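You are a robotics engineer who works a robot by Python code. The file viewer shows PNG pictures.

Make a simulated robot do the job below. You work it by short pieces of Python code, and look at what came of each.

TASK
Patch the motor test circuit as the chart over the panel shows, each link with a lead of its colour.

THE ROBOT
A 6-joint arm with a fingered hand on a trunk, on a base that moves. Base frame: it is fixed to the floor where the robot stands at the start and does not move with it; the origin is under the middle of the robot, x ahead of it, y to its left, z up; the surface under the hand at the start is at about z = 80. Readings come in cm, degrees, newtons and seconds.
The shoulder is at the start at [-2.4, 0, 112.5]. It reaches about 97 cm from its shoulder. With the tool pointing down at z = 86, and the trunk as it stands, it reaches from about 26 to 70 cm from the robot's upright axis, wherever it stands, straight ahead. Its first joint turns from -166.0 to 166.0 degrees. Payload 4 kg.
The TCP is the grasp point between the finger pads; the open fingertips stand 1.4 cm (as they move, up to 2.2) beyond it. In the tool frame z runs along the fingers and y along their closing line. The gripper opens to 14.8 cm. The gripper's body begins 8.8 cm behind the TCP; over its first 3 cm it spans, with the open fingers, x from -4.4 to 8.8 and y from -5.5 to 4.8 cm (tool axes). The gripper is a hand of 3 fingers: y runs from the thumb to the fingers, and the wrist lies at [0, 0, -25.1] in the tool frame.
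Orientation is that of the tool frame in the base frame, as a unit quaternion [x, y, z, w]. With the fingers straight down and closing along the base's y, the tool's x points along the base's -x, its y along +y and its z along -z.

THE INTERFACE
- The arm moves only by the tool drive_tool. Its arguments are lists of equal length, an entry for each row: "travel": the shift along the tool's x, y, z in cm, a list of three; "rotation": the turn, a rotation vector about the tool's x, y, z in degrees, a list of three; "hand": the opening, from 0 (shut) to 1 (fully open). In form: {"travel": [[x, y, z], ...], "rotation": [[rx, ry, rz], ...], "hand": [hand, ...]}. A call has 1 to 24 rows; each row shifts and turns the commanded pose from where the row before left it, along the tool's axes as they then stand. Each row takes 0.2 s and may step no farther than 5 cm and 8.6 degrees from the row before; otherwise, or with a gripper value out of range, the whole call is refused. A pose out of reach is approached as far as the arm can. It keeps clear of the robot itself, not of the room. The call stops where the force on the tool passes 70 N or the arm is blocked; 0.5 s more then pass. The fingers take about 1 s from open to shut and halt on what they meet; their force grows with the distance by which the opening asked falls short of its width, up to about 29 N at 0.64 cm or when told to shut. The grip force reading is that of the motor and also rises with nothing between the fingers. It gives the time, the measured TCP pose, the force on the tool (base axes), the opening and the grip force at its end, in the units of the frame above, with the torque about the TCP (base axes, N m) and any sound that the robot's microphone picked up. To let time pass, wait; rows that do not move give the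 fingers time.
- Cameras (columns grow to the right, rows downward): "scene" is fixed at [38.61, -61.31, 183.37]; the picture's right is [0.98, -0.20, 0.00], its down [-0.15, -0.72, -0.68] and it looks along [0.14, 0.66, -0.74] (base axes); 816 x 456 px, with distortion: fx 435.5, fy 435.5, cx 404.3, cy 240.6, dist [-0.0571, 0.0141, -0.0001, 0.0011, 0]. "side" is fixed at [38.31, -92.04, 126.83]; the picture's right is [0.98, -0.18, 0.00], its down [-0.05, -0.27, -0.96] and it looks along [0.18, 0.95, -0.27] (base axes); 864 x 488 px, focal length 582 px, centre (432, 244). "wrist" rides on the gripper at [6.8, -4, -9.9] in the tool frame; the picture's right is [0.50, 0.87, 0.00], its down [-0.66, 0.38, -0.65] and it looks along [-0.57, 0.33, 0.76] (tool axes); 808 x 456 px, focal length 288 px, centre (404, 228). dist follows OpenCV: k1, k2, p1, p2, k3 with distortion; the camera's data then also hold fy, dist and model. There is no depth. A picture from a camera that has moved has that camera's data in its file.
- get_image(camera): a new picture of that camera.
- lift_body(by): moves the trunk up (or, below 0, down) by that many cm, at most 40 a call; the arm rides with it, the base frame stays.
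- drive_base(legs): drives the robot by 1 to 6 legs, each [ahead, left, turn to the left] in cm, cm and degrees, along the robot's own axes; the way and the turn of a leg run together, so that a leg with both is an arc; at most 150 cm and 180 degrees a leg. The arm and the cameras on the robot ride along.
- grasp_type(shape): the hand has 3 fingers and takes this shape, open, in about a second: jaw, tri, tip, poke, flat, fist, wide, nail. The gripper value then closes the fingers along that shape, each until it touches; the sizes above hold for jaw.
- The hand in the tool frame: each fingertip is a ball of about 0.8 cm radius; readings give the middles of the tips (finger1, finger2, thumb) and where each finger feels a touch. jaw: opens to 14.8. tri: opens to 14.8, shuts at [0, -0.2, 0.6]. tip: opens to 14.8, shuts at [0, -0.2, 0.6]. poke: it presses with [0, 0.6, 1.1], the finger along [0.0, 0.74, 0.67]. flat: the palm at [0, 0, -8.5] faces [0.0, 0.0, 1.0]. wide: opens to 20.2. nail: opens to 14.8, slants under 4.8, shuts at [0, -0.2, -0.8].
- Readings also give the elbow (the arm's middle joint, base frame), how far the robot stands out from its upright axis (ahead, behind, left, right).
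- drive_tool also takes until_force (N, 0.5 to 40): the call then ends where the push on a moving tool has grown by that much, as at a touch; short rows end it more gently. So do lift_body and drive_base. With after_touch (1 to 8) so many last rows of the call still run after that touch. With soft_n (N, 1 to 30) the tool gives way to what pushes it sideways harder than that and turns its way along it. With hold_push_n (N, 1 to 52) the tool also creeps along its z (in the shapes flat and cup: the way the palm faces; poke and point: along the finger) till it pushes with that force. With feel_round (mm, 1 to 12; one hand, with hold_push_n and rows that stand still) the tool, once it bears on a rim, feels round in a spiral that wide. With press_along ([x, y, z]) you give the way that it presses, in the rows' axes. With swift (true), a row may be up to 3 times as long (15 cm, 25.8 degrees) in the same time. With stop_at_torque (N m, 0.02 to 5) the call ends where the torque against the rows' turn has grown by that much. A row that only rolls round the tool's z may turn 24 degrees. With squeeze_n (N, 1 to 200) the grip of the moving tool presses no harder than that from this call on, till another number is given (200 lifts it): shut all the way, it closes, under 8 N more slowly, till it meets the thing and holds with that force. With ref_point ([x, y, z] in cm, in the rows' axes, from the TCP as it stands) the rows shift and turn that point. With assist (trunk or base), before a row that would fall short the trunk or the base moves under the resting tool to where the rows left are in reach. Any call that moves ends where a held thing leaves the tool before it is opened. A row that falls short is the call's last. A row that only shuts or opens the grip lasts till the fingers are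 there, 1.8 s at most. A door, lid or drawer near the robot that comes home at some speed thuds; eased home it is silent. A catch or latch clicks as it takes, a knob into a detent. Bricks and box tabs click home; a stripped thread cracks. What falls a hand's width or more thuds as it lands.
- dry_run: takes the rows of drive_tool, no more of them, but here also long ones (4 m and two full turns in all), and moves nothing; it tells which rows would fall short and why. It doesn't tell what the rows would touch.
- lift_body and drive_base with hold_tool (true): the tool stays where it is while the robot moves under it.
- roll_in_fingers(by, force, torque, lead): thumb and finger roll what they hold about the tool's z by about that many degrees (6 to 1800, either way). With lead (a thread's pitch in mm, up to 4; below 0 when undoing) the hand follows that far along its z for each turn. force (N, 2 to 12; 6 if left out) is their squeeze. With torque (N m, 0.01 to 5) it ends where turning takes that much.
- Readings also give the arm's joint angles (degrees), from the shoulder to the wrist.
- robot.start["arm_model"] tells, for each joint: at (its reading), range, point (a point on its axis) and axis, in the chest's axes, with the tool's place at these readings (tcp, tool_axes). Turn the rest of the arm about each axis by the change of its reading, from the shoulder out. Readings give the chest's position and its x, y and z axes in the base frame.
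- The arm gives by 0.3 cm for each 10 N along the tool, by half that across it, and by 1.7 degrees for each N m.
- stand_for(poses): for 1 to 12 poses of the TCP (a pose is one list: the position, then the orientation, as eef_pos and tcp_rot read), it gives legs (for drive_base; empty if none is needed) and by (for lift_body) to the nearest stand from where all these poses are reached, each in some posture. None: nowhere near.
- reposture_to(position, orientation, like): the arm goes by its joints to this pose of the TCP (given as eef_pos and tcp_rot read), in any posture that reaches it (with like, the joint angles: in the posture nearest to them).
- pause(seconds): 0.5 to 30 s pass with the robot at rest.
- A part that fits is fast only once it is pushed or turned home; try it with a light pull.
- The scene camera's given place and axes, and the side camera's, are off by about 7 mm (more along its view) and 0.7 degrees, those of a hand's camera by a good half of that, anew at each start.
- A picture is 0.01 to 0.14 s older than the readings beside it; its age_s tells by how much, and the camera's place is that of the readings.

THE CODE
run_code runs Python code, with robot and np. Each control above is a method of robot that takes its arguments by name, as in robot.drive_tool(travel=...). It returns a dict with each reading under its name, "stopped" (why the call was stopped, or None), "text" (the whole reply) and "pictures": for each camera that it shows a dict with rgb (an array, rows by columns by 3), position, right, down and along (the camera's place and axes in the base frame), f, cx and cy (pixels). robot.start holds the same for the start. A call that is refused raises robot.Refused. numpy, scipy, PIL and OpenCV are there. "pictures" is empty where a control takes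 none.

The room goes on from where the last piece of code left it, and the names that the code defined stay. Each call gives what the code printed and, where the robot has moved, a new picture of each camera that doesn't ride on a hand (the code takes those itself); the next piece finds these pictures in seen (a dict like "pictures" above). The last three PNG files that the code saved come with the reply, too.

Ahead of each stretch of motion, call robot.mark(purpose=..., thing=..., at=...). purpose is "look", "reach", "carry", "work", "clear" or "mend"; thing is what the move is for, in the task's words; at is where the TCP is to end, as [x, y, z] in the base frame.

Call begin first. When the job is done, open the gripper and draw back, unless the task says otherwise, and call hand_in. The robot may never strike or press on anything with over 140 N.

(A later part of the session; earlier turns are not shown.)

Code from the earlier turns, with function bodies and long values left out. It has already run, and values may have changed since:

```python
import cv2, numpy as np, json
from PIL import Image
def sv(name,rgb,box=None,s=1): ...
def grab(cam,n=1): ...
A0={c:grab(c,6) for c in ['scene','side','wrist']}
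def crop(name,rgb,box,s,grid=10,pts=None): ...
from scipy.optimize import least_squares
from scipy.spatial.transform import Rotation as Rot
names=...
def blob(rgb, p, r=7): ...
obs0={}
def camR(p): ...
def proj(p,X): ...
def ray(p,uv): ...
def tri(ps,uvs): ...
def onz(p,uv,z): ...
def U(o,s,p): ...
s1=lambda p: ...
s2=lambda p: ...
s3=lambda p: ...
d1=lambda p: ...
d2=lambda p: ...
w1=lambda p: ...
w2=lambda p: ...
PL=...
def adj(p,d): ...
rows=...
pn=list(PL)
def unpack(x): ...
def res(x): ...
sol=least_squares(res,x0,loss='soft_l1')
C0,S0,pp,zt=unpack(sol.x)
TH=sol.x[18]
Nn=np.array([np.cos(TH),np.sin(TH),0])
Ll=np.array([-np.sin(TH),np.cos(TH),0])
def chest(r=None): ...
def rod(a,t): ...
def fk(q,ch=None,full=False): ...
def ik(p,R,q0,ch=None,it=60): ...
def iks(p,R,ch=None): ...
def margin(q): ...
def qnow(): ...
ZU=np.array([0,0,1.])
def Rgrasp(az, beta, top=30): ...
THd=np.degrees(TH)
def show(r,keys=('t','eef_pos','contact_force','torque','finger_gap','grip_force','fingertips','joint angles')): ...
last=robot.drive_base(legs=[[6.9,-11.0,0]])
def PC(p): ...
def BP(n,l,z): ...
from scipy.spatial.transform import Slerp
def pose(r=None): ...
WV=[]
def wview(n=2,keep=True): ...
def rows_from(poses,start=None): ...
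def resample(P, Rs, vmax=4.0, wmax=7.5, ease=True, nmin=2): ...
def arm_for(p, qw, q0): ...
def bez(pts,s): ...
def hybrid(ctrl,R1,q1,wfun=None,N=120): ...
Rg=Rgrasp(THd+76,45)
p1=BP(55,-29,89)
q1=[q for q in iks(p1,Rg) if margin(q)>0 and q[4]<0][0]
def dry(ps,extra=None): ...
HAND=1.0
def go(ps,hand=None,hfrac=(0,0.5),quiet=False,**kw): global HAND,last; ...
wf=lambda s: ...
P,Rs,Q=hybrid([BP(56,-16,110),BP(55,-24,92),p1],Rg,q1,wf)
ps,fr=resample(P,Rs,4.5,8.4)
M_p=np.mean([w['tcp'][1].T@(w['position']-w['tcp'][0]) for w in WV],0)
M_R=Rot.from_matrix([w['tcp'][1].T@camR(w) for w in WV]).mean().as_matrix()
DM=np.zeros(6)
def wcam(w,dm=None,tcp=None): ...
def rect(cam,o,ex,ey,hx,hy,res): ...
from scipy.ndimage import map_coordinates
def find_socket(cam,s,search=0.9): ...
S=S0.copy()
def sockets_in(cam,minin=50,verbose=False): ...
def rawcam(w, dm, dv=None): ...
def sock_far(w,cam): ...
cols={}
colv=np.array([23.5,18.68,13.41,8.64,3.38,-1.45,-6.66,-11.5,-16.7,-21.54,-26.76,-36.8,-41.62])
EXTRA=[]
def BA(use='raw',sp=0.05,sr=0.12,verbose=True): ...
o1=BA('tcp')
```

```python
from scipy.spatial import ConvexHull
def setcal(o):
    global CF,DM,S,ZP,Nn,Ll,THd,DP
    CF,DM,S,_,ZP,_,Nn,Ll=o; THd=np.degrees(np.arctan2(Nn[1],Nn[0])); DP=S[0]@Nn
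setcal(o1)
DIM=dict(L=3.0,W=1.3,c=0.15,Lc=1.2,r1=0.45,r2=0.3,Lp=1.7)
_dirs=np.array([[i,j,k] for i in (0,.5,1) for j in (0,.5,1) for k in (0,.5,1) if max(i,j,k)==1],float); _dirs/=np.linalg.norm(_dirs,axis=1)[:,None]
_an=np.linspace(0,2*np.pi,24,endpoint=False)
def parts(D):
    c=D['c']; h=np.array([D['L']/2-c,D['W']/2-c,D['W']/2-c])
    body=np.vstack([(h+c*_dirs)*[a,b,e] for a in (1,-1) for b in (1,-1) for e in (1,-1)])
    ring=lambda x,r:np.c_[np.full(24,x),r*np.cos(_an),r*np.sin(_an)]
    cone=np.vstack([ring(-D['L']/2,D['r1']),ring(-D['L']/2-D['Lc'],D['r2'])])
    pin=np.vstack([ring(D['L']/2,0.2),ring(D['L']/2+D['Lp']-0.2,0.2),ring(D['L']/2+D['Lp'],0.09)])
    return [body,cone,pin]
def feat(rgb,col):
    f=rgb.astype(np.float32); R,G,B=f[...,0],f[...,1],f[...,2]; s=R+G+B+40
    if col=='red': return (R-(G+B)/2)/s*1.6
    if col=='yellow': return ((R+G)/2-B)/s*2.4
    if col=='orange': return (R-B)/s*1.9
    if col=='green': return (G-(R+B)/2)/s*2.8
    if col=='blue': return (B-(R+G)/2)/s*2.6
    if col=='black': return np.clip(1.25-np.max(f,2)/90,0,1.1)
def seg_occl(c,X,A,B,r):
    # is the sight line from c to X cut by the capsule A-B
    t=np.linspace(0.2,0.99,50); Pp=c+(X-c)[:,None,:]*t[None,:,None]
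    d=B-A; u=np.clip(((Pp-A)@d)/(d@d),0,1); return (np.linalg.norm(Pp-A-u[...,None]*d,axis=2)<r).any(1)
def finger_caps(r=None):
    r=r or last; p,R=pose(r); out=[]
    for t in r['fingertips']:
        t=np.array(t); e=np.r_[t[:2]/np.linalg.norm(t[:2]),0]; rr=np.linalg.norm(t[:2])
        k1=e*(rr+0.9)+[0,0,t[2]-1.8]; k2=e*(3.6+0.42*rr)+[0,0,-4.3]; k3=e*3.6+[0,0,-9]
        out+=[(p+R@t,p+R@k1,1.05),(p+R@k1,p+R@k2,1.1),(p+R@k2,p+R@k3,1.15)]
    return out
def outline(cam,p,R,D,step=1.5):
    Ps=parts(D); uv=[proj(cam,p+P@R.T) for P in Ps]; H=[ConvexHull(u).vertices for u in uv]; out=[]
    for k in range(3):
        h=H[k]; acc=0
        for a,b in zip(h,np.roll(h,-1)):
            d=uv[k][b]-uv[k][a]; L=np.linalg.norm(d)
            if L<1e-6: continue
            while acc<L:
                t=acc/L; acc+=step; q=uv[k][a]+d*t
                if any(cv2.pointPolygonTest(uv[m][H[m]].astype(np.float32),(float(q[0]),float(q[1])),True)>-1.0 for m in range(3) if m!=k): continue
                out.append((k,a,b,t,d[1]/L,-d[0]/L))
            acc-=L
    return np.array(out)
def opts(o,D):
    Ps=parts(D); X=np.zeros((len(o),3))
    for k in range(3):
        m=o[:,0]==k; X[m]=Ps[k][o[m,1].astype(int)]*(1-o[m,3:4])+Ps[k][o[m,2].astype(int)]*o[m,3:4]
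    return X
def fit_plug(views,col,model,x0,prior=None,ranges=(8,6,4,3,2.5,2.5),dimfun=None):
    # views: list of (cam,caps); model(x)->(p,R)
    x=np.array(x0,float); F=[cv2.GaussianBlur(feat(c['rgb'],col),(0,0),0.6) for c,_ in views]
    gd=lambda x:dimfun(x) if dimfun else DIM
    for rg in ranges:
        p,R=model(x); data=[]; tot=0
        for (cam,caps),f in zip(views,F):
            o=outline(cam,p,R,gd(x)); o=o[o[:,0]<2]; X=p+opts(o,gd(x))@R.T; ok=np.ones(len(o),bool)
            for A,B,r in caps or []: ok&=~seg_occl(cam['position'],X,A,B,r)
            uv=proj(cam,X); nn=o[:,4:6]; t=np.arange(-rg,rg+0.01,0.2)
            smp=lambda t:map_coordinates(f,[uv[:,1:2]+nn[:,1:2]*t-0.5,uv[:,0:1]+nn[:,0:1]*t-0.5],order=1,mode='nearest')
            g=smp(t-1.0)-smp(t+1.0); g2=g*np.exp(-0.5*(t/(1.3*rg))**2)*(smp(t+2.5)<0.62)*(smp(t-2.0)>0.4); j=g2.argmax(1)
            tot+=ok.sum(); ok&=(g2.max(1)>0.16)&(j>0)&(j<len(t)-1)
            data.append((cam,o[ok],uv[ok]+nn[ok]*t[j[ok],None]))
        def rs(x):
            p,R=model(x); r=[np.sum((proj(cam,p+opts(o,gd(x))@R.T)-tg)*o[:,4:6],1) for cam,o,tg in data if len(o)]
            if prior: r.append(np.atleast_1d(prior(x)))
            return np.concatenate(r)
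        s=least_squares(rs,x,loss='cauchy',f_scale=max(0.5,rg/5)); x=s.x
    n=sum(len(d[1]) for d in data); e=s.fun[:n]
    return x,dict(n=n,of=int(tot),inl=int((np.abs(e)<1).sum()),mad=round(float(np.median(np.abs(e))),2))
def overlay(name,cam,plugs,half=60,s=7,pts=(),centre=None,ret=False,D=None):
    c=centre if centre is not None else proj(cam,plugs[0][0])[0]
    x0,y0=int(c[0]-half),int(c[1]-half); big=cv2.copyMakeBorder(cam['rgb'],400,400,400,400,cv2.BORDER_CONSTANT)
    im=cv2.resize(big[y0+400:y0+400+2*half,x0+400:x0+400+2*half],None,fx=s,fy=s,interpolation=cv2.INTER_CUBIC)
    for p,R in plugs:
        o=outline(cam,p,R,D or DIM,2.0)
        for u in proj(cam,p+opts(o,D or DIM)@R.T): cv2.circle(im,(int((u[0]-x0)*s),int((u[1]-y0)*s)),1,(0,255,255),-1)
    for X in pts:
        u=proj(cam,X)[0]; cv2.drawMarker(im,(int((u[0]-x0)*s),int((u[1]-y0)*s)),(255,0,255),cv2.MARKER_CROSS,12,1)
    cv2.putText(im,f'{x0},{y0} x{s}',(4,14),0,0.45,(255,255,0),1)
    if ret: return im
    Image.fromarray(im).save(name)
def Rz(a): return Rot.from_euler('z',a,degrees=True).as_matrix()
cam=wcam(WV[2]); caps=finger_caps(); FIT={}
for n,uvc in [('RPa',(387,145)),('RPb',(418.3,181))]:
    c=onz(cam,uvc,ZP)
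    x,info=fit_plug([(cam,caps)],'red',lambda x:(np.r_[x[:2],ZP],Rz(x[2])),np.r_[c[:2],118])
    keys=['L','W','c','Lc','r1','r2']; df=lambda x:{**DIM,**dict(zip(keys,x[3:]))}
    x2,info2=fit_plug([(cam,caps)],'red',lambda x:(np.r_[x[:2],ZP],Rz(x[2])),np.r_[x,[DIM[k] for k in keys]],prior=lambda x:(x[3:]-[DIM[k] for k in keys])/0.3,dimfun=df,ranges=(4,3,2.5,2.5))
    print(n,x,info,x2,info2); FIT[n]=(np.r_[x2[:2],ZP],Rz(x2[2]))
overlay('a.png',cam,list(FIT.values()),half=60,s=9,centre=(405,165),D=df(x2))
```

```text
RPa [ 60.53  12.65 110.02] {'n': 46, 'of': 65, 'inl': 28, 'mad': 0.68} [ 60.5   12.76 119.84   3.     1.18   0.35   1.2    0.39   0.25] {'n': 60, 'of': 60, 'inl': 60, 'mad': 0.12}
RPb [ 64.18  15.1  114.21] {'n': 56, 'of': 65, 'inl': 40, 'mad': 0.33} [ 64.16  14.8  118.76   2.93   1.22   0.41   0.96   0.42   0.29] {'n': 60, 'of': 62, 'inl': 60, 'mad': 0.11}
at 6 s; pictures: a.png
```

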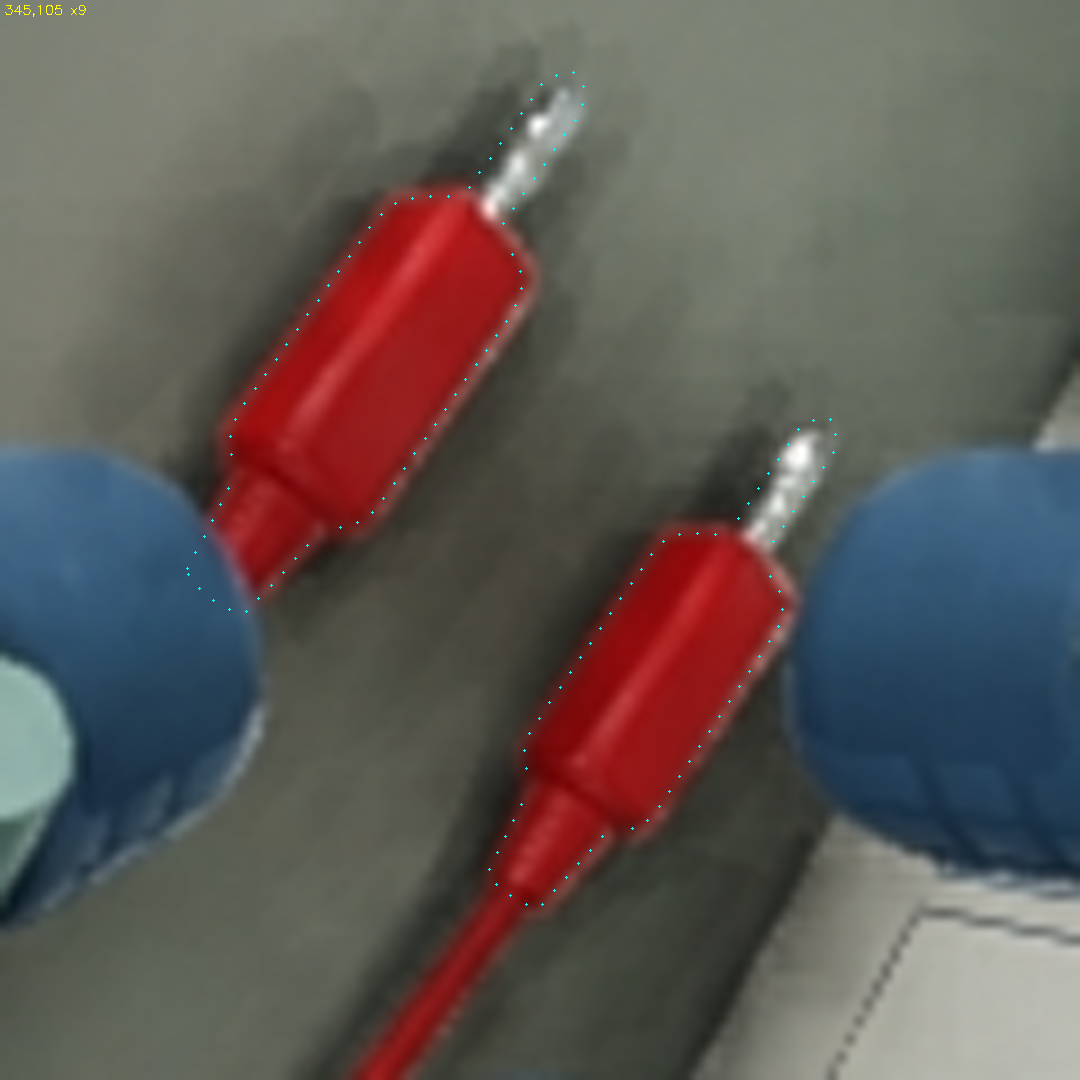

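```python
def parts(D):
    c=D['c']; h=np.array([D['L']/2-c,D['W']/2-c,D.get('H',D['W'])/2-c])
    body=np.vstack([(h+c*_dirs)*[a,b,e] for a in (1,-1) for b in (1,-1) for e in (1,-1)])
    ring=lambda x,r:np.c_[np.full(24,x),r*np.cos(_an),r*np.sin(_an)]
    cone=np.vstack([ring(-D['L']/2,D['r1']),ring(-D['L']/2-D['Lc'],D['r2'])])
    pin=np.vstack([ring(D['L']/2,0.19),ring(D['L']/2+D['Lp']-0.2,0.19),ring(D['L']/2+D['Lp'],0.09)])
    return [body,cone,pin]
DIM=dict(L=2.9,W=1.12,H=1.12,c=0.2,Lc=1.0,r1=0.42,r2=0.28,Lp=1.6)
ims=[]
for n,uvc,az in [('RPa',(387,145),119),('RPb',(418.3,181),119),('RRa',(166,222),86),('RRb',(172,255),96)]:
    c=onz(cam,uvc,ZP)
    x,info=fit_plug([(cam,caps)],'red',lambda x:(np.r_[x[:2],ZP],Rz(x[2])),np.r_[c[:2],az])
    keys=['L','W','H','Lc','r1','r2']; df=lambda x:{**DIM,**dict(zip(keys,x[3:]))}
    x2,info2=fit_plug([(cam,caps)],'red',lambda x:(np.r_[x[:2],ZP],Rz(x[2])),np.r_[x,[DIM[k] for k in keys]],prior=lambda x:(x[3:]-[DIM[k] for k in keys])/0.15,dimfun=df,ranges=(4,3,2.5,2.5))
    print(n,x,info,x2,info2); FIT[n]=(np.r_[x[:2],ZP],Rz(x[2]))
    ims.append(overlay('',cam,[FIT[n]],half=65 if 'RR' in n else 39,s=6 if 'RR' in n else 10,ret=True))
Image.fromarray(np.vstack([np.hstack(ims[:2]),np.hstack(ims[2:])])).save('a.png')
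# knuckle screws: intersect with the finger's plane offset by 0.9
p,R=pose()
for nm,ang,sg,uvs in [('thumb',-90,1,[(246.3,200),(332.5,180.5)]),('f1',30,-1,[(551.3,205),(485,168.3)])]:
    e=np.array([np.cos(np.radians(ang)),np.sin(np.radians(ang)),0]); nrm=sg*np.cross([0,0,1.],e)
    for uv in uvs:
        o=R.T@(cam['position']-p); d=R.T@ray(cam,uv); X=o+d*(1.0-o@nrm)/(d@nrm); print(nm,'r',round(X@e,2),'z',round(X[2],2))
print(PC(FIT['RPa'][0]),PC(FIT['RPb'][0]),DP,ZP)
```

```text
RPa [ 60.51  12.74 119.71] {'n': 61, 'of': 61, 'inl': 59, 'mad': 0.1} [ 60.49  12.78 119.77   2.85   1.11   1.07   1.     0.42   0.27] {'n': 60, 'of': 60, 'inl': 60, 'mad': 0.13}
RPb [ 64.17  14.8  118.37] {'n': 61, 'of': 63, 'inl': 60, 'mad': 0.17} [ 64.15  14.8  118.94   2.8    1.09   1.11   1.03   0.42   0.29] {'n': 62, 'of': 63, 'inl': 62, 'mad': 0.11}
RRa [59.93 -1.28 85.32] {'n': 123, 'of': 148, 'inl': 119, 'mad': 0.3} [59.95 -1.26 84.85  2.83  1.18  1.15  1.05  0.43  0.28] {'n': 124, 'of': 150, 'inl': 119, 'mad': 0.12}
RRb [61.49 -1.78 96.49] {'n': 98, 'of': 141, 'inl': 78, 'mad': 0.27} [61.46 -1.81 97.71  2.78  1.18  1.18  1.06  0.42  0.28] {'n': 97, 'of': 145, 'inl': 95, 'mad': 0.15}
thumb r 5.33 z -4.27
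thumb r 3.47 z -1.79
f1 r 5.03 z -4.23
f1 r 3.86 z -1.24
[ 57.11 -23.72  80.53] [ 61.29 -24.1   80.53] 64.76370581810556 80.5278186460968
at 6 s; pictures: a.png
```

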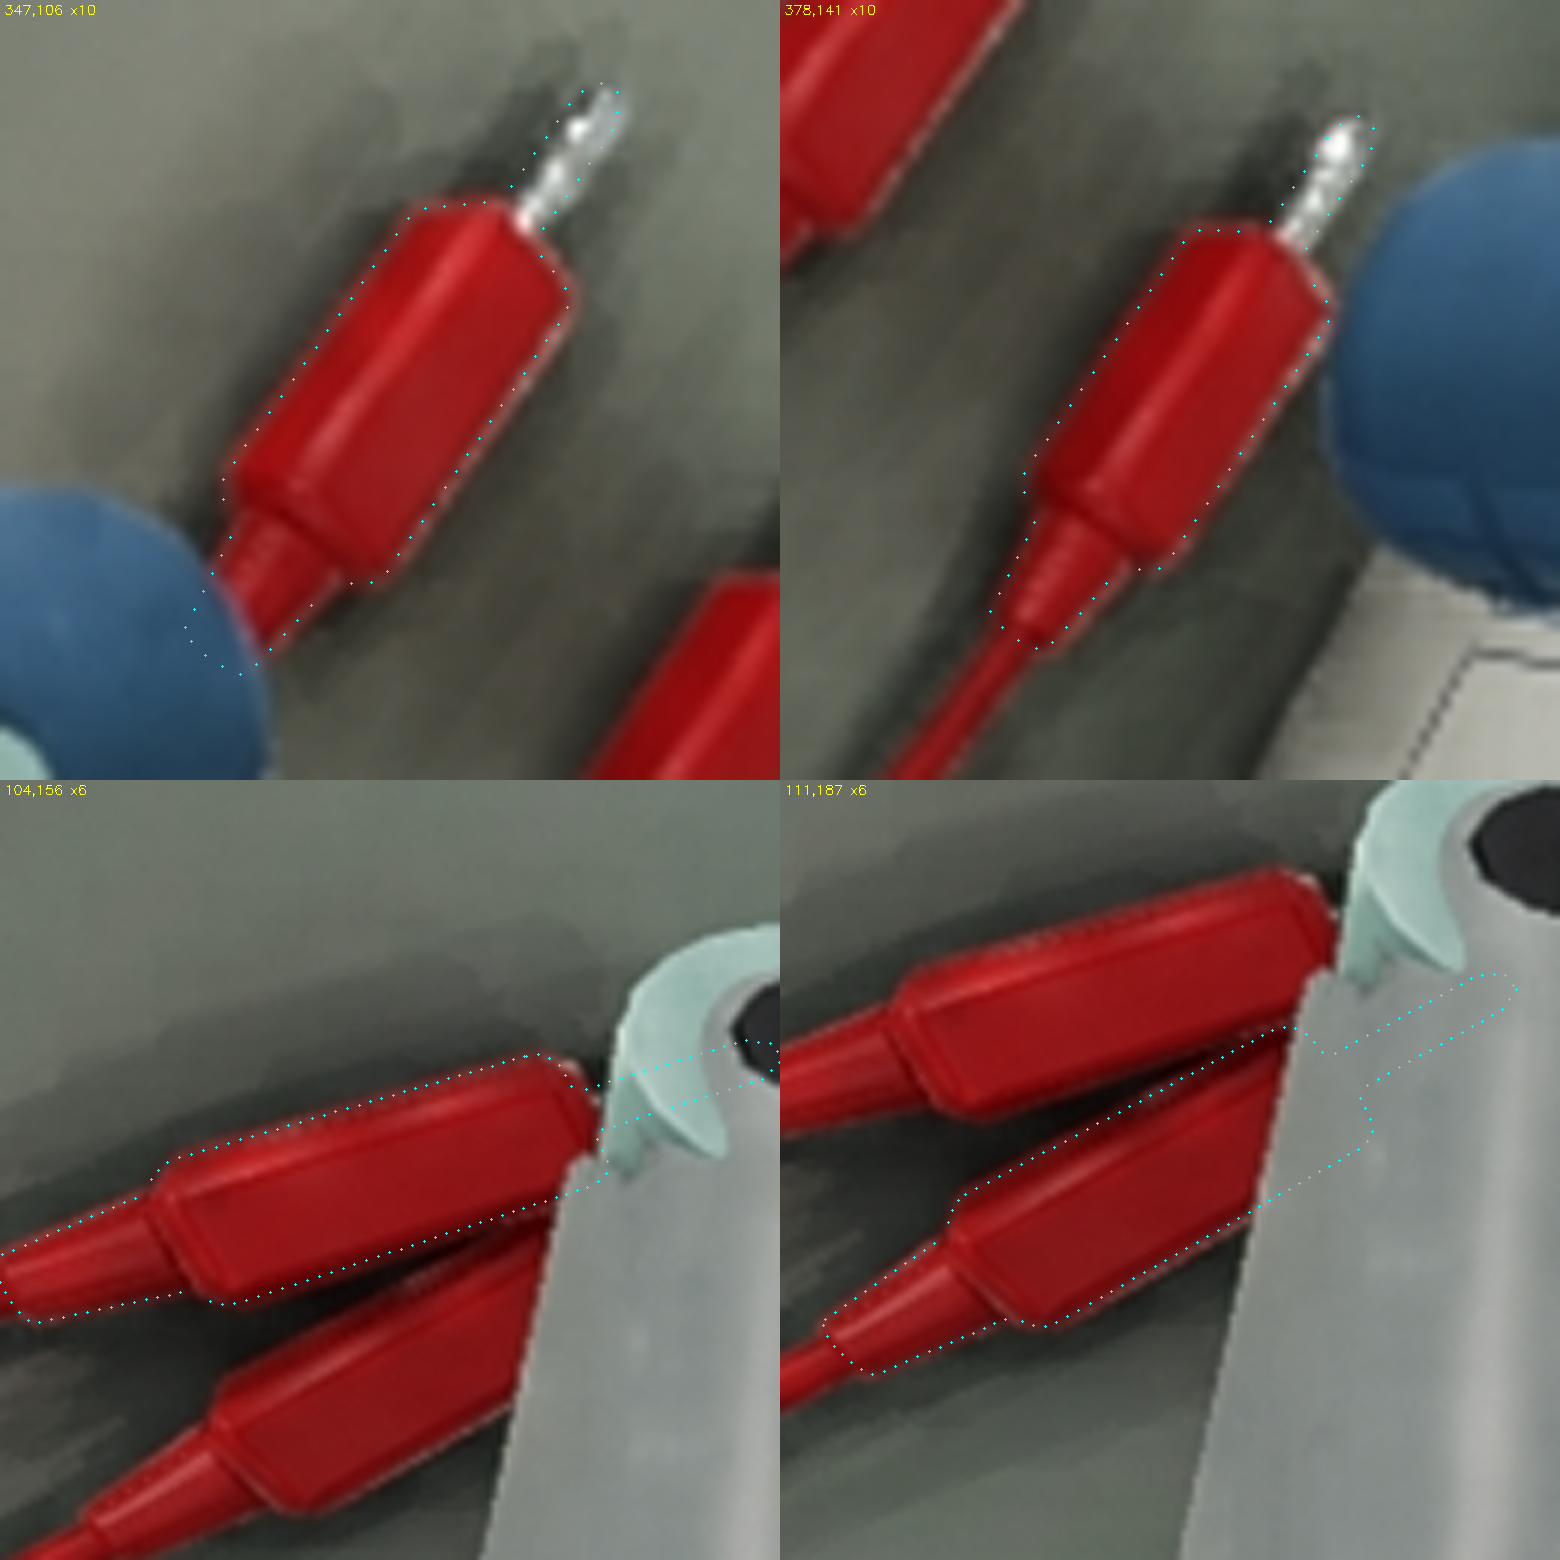

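```python
DIM=dict(L=2.82,W=1.15,H=1.15,c=0.2,Lc=1.04,r1=0.42,r2=0.28,Lp=1.62)
ZT=ZP-0.6
E1=np.array([np.cos(np.pi/6),0.5,0]); RP_=1.6
PT=-0.5*RP_*E1+[0,0,0.62]
def hv(r): return (2*(r-0.8)+0.06)/14.8
def avec(az): return np.array([np.cos(np.radians(az)),np.sin(np.radians(az)),0])
def grasp_pose(c,az,beta=45,back=0.72,h=0.85,skew=0):
    R=Rgrasp(az+skew,beta); pw=np.r_[(c-back*avec(az))[:2],ZT+h]
    return pw-R@PT,R
def curve(ctrl,R1,vmax=4.0,wmax=7.5,rf=(0,1),N=80,ease=True,nmin=2,start=None):
    p0,R0=start or pose(); sl=Slerp([0,1],Rot.from_matrix([R0,R1])); ss=np.linspace(0,1,N)
    P=[bez([p0]+list(ctrl),s) for s in ss]; Rs=[sl(np.clip((s-rf[0])/(rf[1]-rf[0]),0,1)).as_matrix() for s in ss]
    return resample(P,Rs,vmax,wmax,ease,nmin)[0]
def azof(R): return np.degrees(np.arctan2(R[1,0],R[0,0]))
c=FIT['RPa'][0]; az=119.0
pg,Rg=grasp_pose(c,az)
robot.mark(purpose='reach',thing='red lead, first plug',at=pg.tolist())
go(curve([pg+[0,0,5]-1.0*avec(az),pg+[0,0,2.2]],Rg,vmax=2.5),hv(2.15),(0,0.2))
v=wview(2); v['sock']=sockets_in(wcam(v),verbose=True); cam=wcam(v); caps=finger_caps()
x,info=fit_plug([(cam,caps)],'red',lambda x:(np.r_[x[:2],ZP],Rz(x[2])),np.r_[c[:2],az]); print(x,info)
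x3,info=fit_plug([(cam,caps),(wcam(WV[2]),None)],'red',lambda x:(x[:3],Rz(x[3])),np.r_[c,az],ranges=(5,3,2.5,2.5)); print(x3,info)
overlay('b.png',cam,[(np.r_[x[:2],ZP],Rz(x[2]))],half=80,s=6); sv('a.png',v['rgb'],None,2)
```

```text
stopped: None | t=7.0 eef_pos=[60.68, 12.19, 83.86] contact_force=[0.4, -0.1, 0.8] torque=[0.0, -0.02, -0.01] finger_gap=2.72 grip_force=0.0 fingertips=[[1.84, 0.99, 0.6], [-1.82, 0.99, 0.59], [0.03, -2.16, 0.51]] joint angles=[-6.8, 63.6, 0.0, 58.9, -138.5, -75.3, 107.5]
    ["joints allow a turn about the tool's z of: [60.0, -280.0]"]
SPE [661.5  42.9] r 0.951 72 off l,z [ 0.27 -0.21]
F1 [769.2  70.9] r 0.973 68 off l,z [ 0.24 -0.15]
F2 [744.6 134.5] r 0.968 72 off l,z [ 0.18 -0.15]
MPE [635.7  89.7] r 0.952 72 off l,z [ 0.24 -0.21]
R_IN [713.1 216. ] r 0.971 72 off l,z [ 0.13 -0.15]
R_OUT [677.5 308.1] r 0.982 71 off l,z [ 0.08 -0.14]
[ 60.35  12.61 119.88] {'n': 58, 'of': 58, 'inl': 57, 'mad': 0.1}
[ 60.82  14.18  78.43 120.52] {'n': 114, 'of': 121, 'inl': 87, 'mad': 0.45}
at 7 s; pictures: scene, side, b.png, a.png
```

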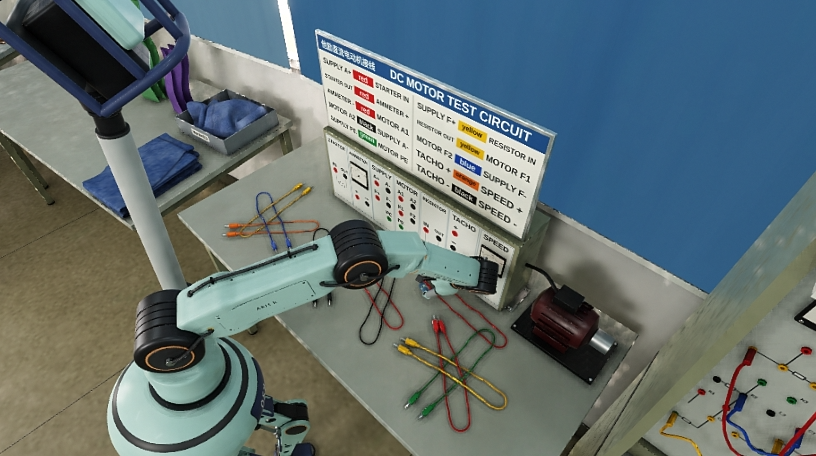

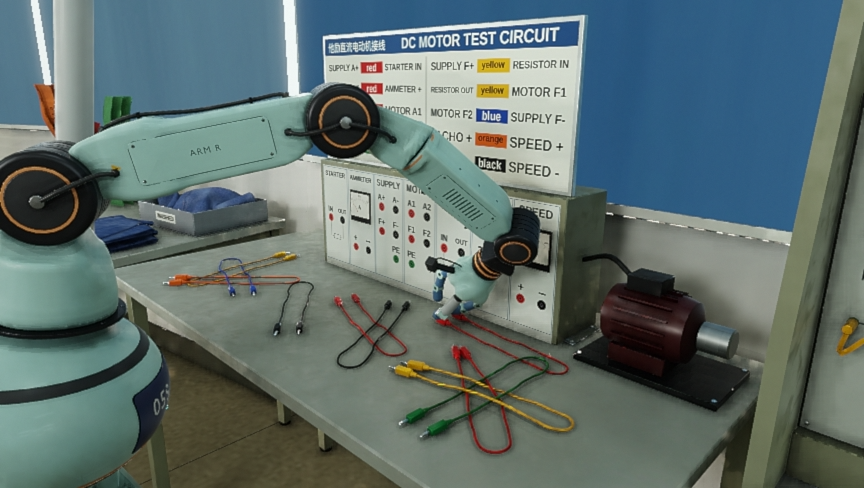

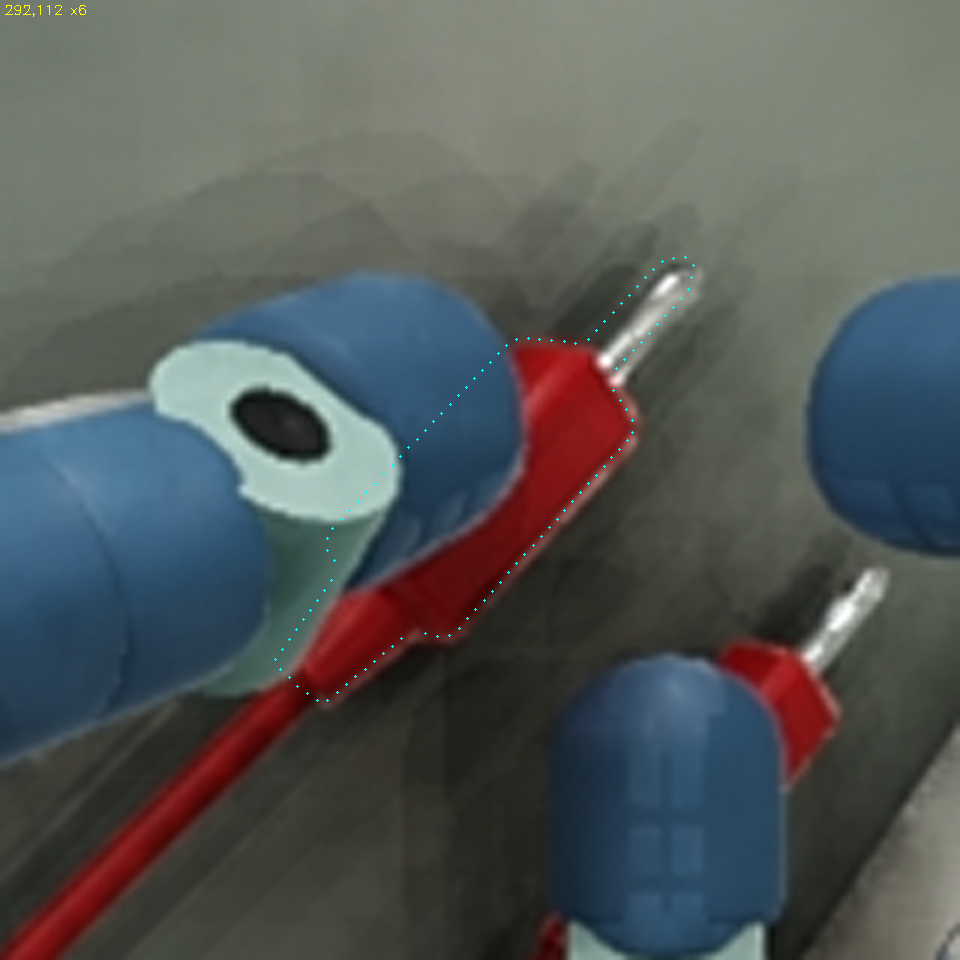

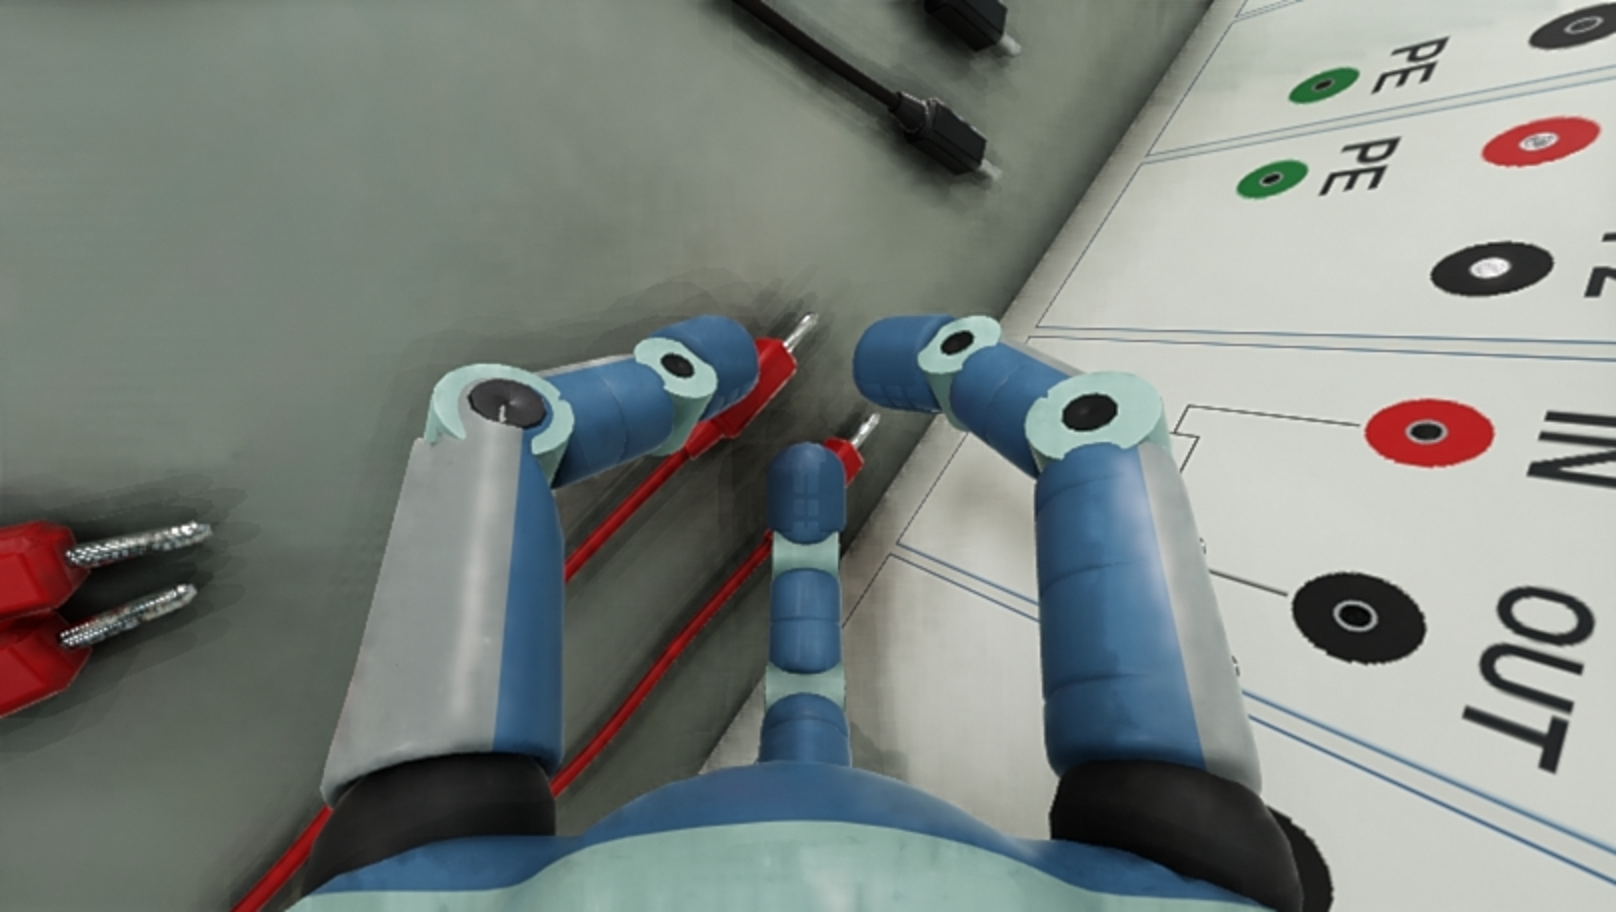

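```python
print([w['tcp'][1].T@(w['position']-w['tcp'][0]) for w in WV])
print([np.degrees(Rot.from_matrix(w['tcp'][1].T@camR(w)@M_R.T).as_rotvec()) for w in WV])
v2=robot.get_image(camera='wrist')['pictures']['wrist']; print(v2['position'],v['position'],last['tcp_rot'])
o1=BA('tcp'); o2=BA('raw')
for use,o in (('tcp',o1),('raw',o2)):
    for k in (2,3):
        w_=WV[k]; cam=rawcam(w_ if use=='raw' else wcam(w_,np.zeros(6)),o[1])
        x,info=fit_plug([(cam,caps if k==3 else None)],'red',lambda x:(np.r_[x[:2],o[4]],Rz(x[2])),np.r_[c[:2],az]); print(use,k,x,info)
print(fk(qnow())[0],pose()[0],pg+[0,0,2.2])
```

```text
[array([  6.77,  -3.91, -10.04]), array([ 6.83, -3.88, -9.95]), array([ 6.93, -3.99, -9.9 ]), array([  7.02,  -3.71, -10.14])]
[array([-0.02,  0.04,  0.03]), array([-0.07, -0.06,  0.03]), array([ 0.1 ,  0.03, -0.05]), array([-0.09,  0.04,  0.16])]
[56.89  5.27 94.04] [56.89  5.27 94.04] [0.245, 0.891, 0.271, -0.27]
tcp cost 46.9 dm [ 0.03 -0.   -0.46  0.15 -0.12 -0.19] +- [0.18 0.16 0.18 0.1  0.08 0.16]
 th 34.45 d,zt,rows [64.73 80.51 98.37 92.54 86.73] +- [0.26 0.18 0.18 0.18 0.18]
 cols [ 23.39  18.58  13.32   8.58   3.34  -1.48  -6.67 -11.49 -16.69 -21.51 -26.72 -36.74 -41.54] 0.16200721778083713
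 dv rms [0.02 0.01 0.04 0.04 0.02 0.05]
raw cost 48.2 dm [ 0.05  0.01 -0.41  0.15 -0.14 -0.25] +- [0.18 0.17 0.18 0.1  0.08 0.17]
 th 34.47 d,zt,rows [64.7  80.69 98.49 92.69 86.89] +- [0.26 0.18 0.18 0.18 0.18]
 cols [ 23.33  18.54  13.29   8.56   3.33  -1.47  -6.65 -11.46 -16.63 -21.44 -26.64 -36.62 -41.41] 0.16622776027229944
 dv rms [0.02 0.01 0.05 0.05 0.04 0.08]
tcp 2 [ 60.49  12.86 119.3 ] {'n': 69, 'of': 79, 'inl': 68, 'mad': 0.3}
tcp 3 [ 60.36  12.69 119.83] {'n': 58, 'of': 59, 'inl': 58, 'mad': 0.11}
raw 2 [ 60.31  12.79 119.  ] {'n': 68, 'of': 79, 'inl': 67, 'mad': 0.3}
raw 3 [ 60.43  12.91 119.56] {'n': 61, 'of': 66, 'inl': 60, 'mad': 0.11}
[60.75 12.21 83.96] [60.68 12.19 83.86] [60.8  12.22 83.98]
at 7 s; pictures: none, as the robot has not moved
```

```python
setcal(o1); ZT=ZP-0.6
c=np.array([60.38,12.72,ZP]); az=119.5
pg,Rg=grasp_pose(c,az)
ps=[(pg+[0,0,1.3],Rg),(pg+[0,0,0.6],Rg),(pg+[0,0,0.3],Rg),(pg+[0,0,0.1],Rg),(pg+[0,0,-0.1],Rg),(pg+[0,0,-0.3],Rg)]
go(ps,until_force=2.0)
def tipsW(r=None):
    r=r or last; p,R=pose(r); return p+np.array(r['fingertips'])@R.T
print(pg,tipsW(),fk(qnow())[0]); print(last['text'])
v=wview(2); cam=wcam(v); caps=finger_caps()
x,info=fit_plug([(cam,caps)],'red',lambda x:(np.r_[x[:2],ZP],Rz(x[2])),np.r_[c[:2],az]); print(x,info)
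overlay('b.png',cam,[(np.r_[x[:2],ZP],Rz(x[2]))],half=80,s=6,pts=tipsW())
```

```text
stopped: stopped in row 5: the force on the tool changed by as much as was asked; the commanded pose now lies on the row's line, as far along as the tool got | t=8.7 eef_pos=[60.7, 12.26, 82.16] contact_force=[0.0, -0.5, 1.3] torque=[0.03, -0.01, 0.0] finger_gap=2.72 grip_force=0.0 fingertips=[[1.84, 0.99, 0.6], [-1.82, 0.99, 0.59], [-0.02, -2.12, 0.58]] joint angles=[-6.8, 65.7, 0.0, 57.7, -138.2, -74.6, 106.9]
    ['touch: [-, -, [-0.56, -2.35, 1.52]]', "joints allow a turn about the tool's z of: [60.0, -270.0]", "stopped in row 5: the force on the tool changed by as much as was asked; the commanded pose now lies on the row's line, as far along as the tool got"]
[60.67 12.2  81.77] [[59.72 13.89 83.21]
 [62.41 12.82 80.97]
 [59.27 11.06 81.  ]] [60.76 12.28 82.19]
t: 8.7
eef_pos: [60.7, 12.26, 82.16]
tcp_rot: [0.246, 0.891, 0.271, -0.27]
contact_force: [0.0, -0.5, 1.3]
torque: [0.03, -0.01, 0.0]
finger_gap: 2.72
grip_force: 0.0
shape: jaw
fingertips: [[1.84, 0.99, 0.6], [-1.82, 0.99, 0.59], [-0.02, -2.12, 0.58]]
touch: [-, -, [-0.56, -2.35, 1.52]]
joint angles: [-6.8, 65.7, 0.0, 57.7, -138.2, -74.6, 106.9]
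elbow: [41.41, -6.93, 119.74]
joints allow a turn about the tool's z of: [60.0, -270.0]
trunk travel left (down, up): [-27.5, 4.2]
robot x, y, heading: [6.66, -11.38, -0.0]
stands out: [68.7, 27.8, 34.5, 26.0]
chest position: [1.39, -11.1, 112.93]
chest axes: [[0.9912, 0.0, -0.1322], [0.0, 1.0, 0.0], [0.1322, 0.0, 0.9912]]
stopped in row 5: the force on the tool changed by as much as was asked; the commanded pose now lies on the row's line, as far along as the tool got
[ 60.38  12.83 120.38] {'n': 92, 'of': 96, 'inl': 91, 'mad': 0.32}
at 9 s; pictures: scene, side, b.png
```

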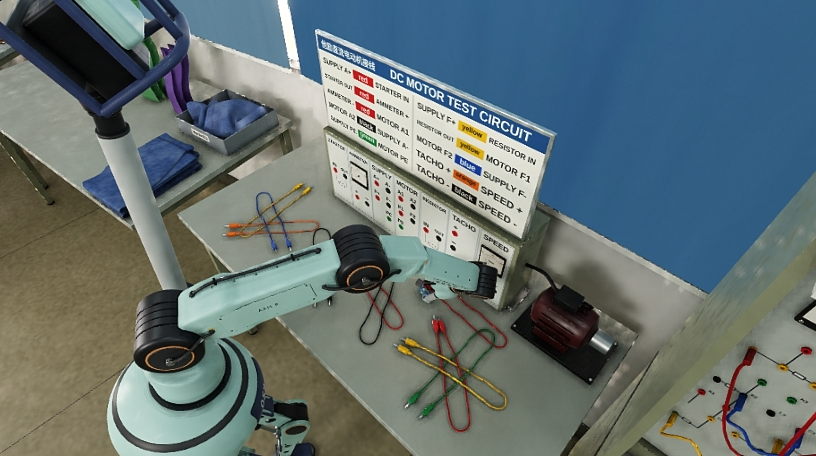

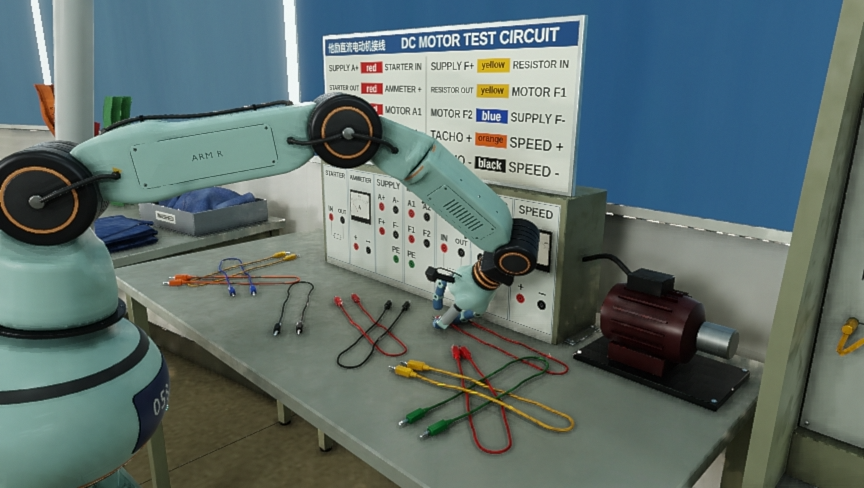

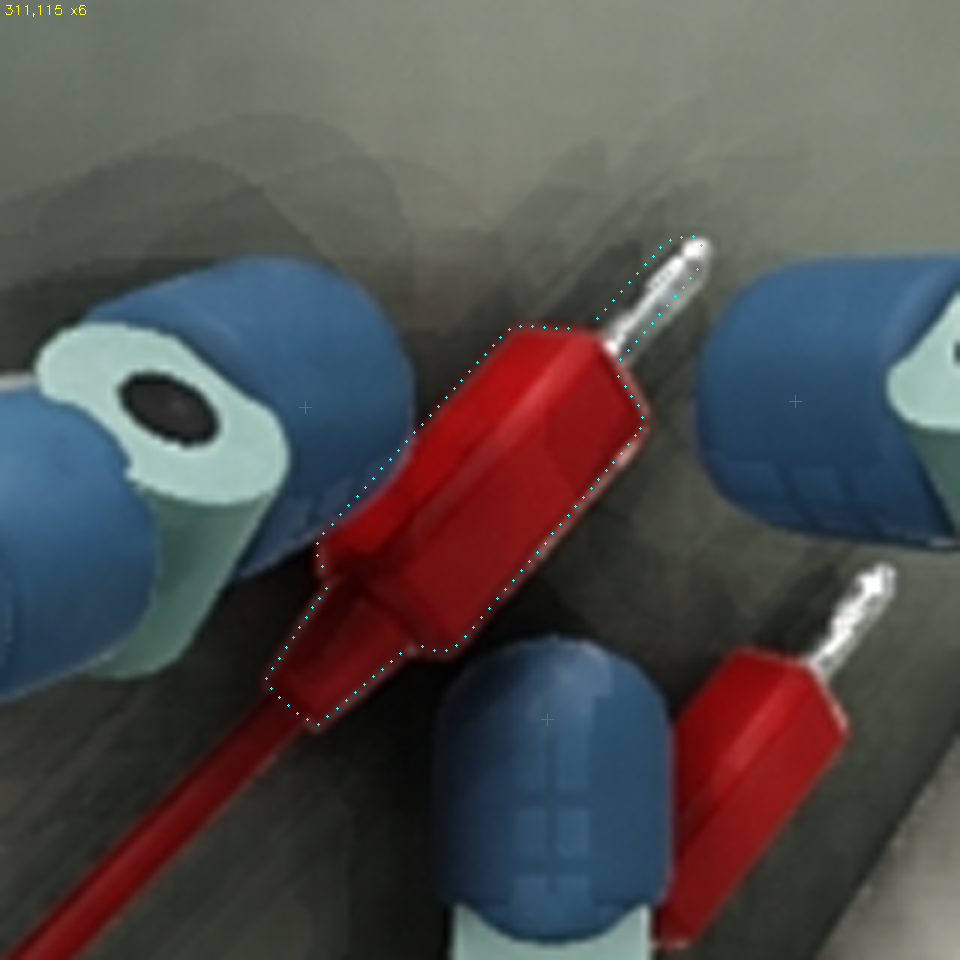

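```python
def rel(steps,hands=None,quiet=False,rots=None,**kw):
    # pure relative steps, given in base axes
    global last,HAND
    R=pose()[1]; hs=[HAND]*len(steps) if hands is None else list(hands)
    last=robot.drive_tool(travel=[(R.T@np.array(s,float)).tolist() for s in steps],rotation=[[0,0,0]]*len(steps) if rots is None else [(R.T@np.array(s,float)).tolist() for s in rots],hand=[float(h) for h in hs],**kw)
    HAND=hs[-1]
    if not quiet: show(last)
    return last
rel([[0,0,-0.15],[0,0,0],[0,0,0]],[0.1,0,0],squeeze_n=18)
print(tipsW())
v=wview(2,keep=False); cam=wcam(v); caps=finger_caps()
x,info=fit_plug([(cam,caps)],'red',lambda x:(np.r_[x[:2],ZP],Rz(x[2])),x); print(x,info)
overlay('b.png',cam,[(np.r_[x[:2],ZP],Rz(x[2]))],half=80,s=6,pts=tipsW())
```

```text
stopped: None | t=10.1 eef_pos=[60.71, 12.48, 81.95] contact_force=[0.2, -0.7, 0.0] torque=[0.02, -0.03, 0.03] finger_gap=0.85 grip_force=15.5 fingertips=[[0.47, 0.31, 0.58], [-1.33, 0.79, 0.64], [0.01, -1.5, 0.65]] joint angles=[-6.9, 66.0, 0.0, 57.5, -138.2, -74.5, 106.9]
    ['mean force: [-0.23, -0.1, -0.13]', 'touch: [-, [-0.98, 0.26, 0.65], [-0.45, -0.78, 0.65]]', "joints allow a turn about the tool's z of: [60.0, -270.0]"]
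[[60.34 13.2  81.94]
 [61.92 13.06 80.96]
 [59.6  11.78 80.97]]
[ 60.52  13.14 118.39] {'n': 31, 'of': 35, 'inl': 29, 'mad': 0.12}
at 10 s; pictures: scene, side, b.png
```

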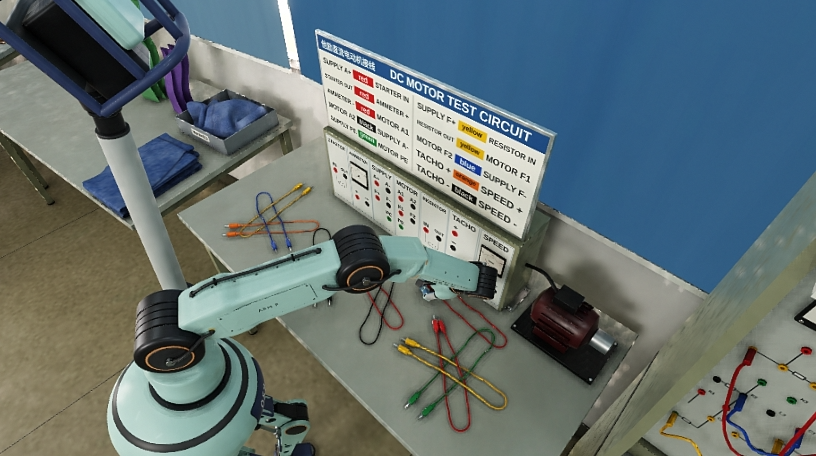

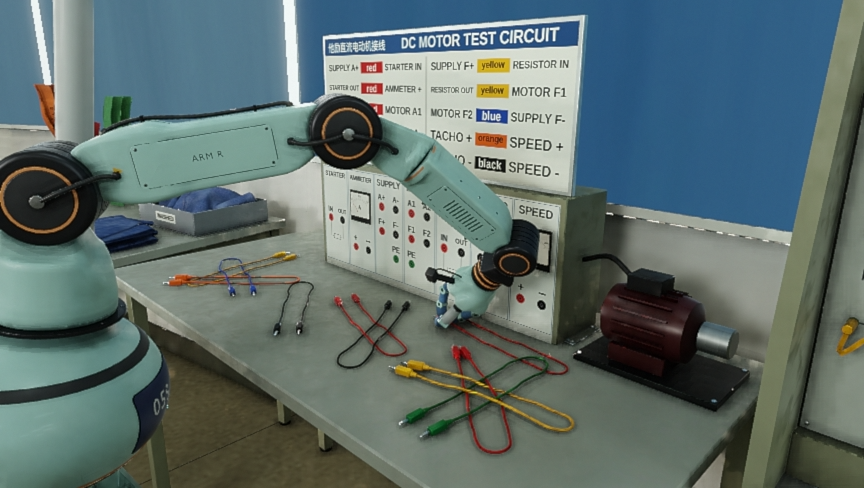

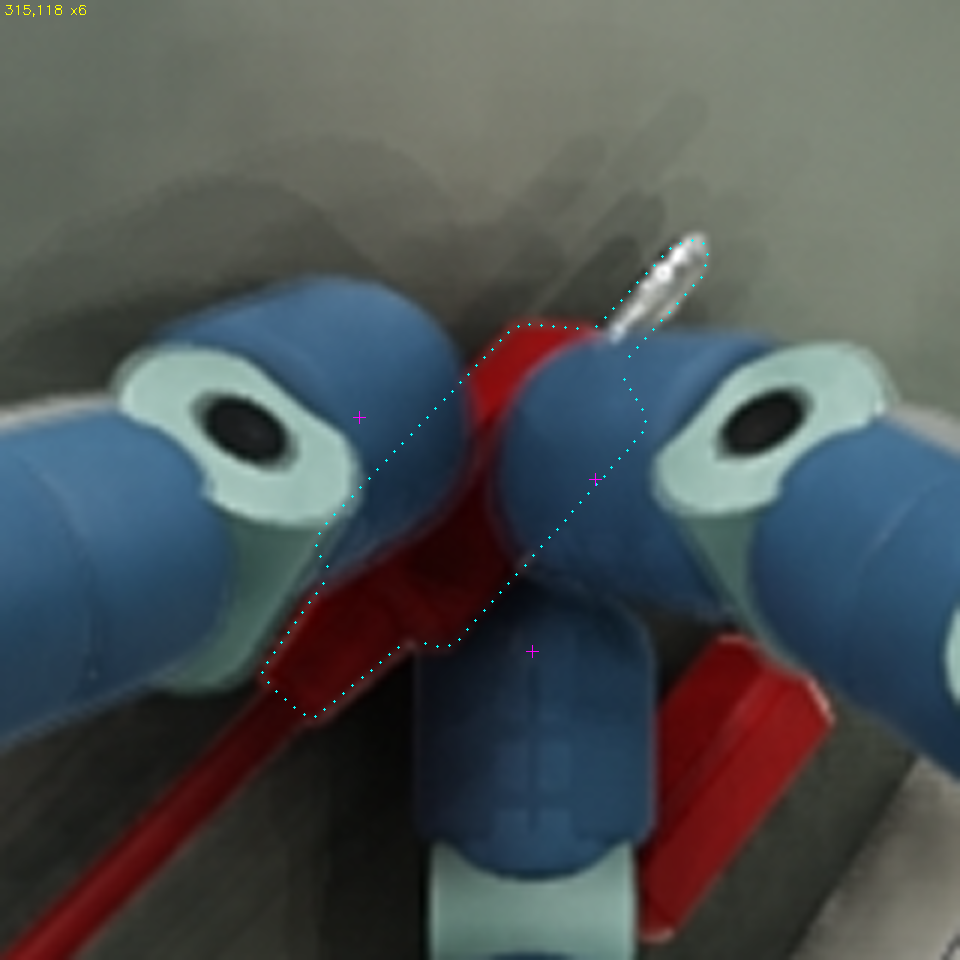

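```python
def inhand(v,col,x0=None,caps=None,verbose=True,lat=None):
    # plug pose in the tool frame; grasp axes: a (along), s (left), u (up)
    cam=wcam(v,tcp=(np.zeros(3),np.eye(3)))
    fake=dict(eef_pos=[0,0,0],tcp_rot=[0,0,0,1],fingertips=last['fingertips']); caps=finger_caps(fake)
    G=Rgrasp(0,BETA).T
    def model(x): return PT+G@x[:3], G@Rot.from_euler('ZYX',x[3:6],degrees=True).as_matrix()
    x0=np.array(X_IN if x0 is None else x0,float)
    pr=lambda x:(x-x0)/np.array([1,0.03,0.3,5,15,4])*0.5
    x,info=fit_plug([(cam,caps)],col,model,x0,prior=pr,ranges=(7,5,4,3,2.5,2.5))
    if verbose: print('in hand',x,info)
    return x,model(x),cam
BETA=45; X_IN=np.array([0.9,0,-0.4,0,0,0])
x_t,_,_=inhand(v,'red')
p,R=pose()
tgt=BP(52,-14,89)
robot.mark(purpose='carry',thing='red lead, first plug to AMMETER +',at=(S[names.index('AM+')]-2*Nn+[0,0,1.3]).tolist())
ps=[(p+[0,0,0.8],R)]; ps+=curve([p+[0,0,6],tgt],Rgrasp(THd+60,45),vmax=2.5,start=ps[0])
go(ps)
v=wview(2); v['sock']=sockets_in(wcam(v),verbose=True)
x_h,pl,cam=inhand(v,'red',x_t)
overlay('b.png',cam,[pl],half=80,s=6); sv('a.png',v['rgb'],None,2)
```

```text
in hand [ 0.69 -0.01 -0.18 -2.75  2.4  -3.78] {'n': 39, 'of': 44, 'inl': 38, 'mad': 0.09}
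stopped: stopped in row 3: the held thing left the tool; the commanded pose is now the measured one | t=11.2 eef_pos=[60.77, 12.39, 83.58] contact_force=[0.3, 0.1, 0.2] torque=[-0.01, 0.03, 0.04] finger_gap=0.03 grip_force=0.0 fingertips=[[0.26, 0.11, 0.42], [-1.0, 0.69, 0.69], [0.01, -1.03, 0.7]] joint angles=[-6.8, 63.2, 0.0, 60.9, -137.3, -73.4, 107.2]
    ["joints allow a turn about the tool's z of: [60.0, -280.0]", 'stopped in row 3: the held thing left the tool; the commanded pose is now the measured one']
SPE [669.6  30.1] r 0.944 72 off l,z [-0.04  0.16]
F1 [785.3  57.4] r 0.961 50 off l,z [-0.05  0.15]
F2 [761.1 125.1] r 0.963 72 off l,z [-0.05  0.15]
MPE [643.5  79.9] r 0.945 72 off l,z [-0.03  0.16]
R_IN [729.7 211.8] r 0.965 71 off l,z [-0.04  0.15]
R_OUT [694.5 309.2] r 0.975 71 off l,z [-0.04  0.14]
numpy/_core/fromnumeric.py:3860: RuntimeWarning: Mean of empty slice.
  return _methods._mean(a, axis=axis, dtype=dtype,
numpy/_core/_methods.py:144: RuntimeWarning: invalid value encountered in scalar divide
  ret = ret.dtype.type(ret / rcount)
in hand [ 0.69 -0.01 -0.18 -2.75  2.4  -3.78] {'n': 0, 'of': 24, 'inl': 0, 'mad': nan}
at 11 s; pictures: scene, side, b.png, a.png
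```

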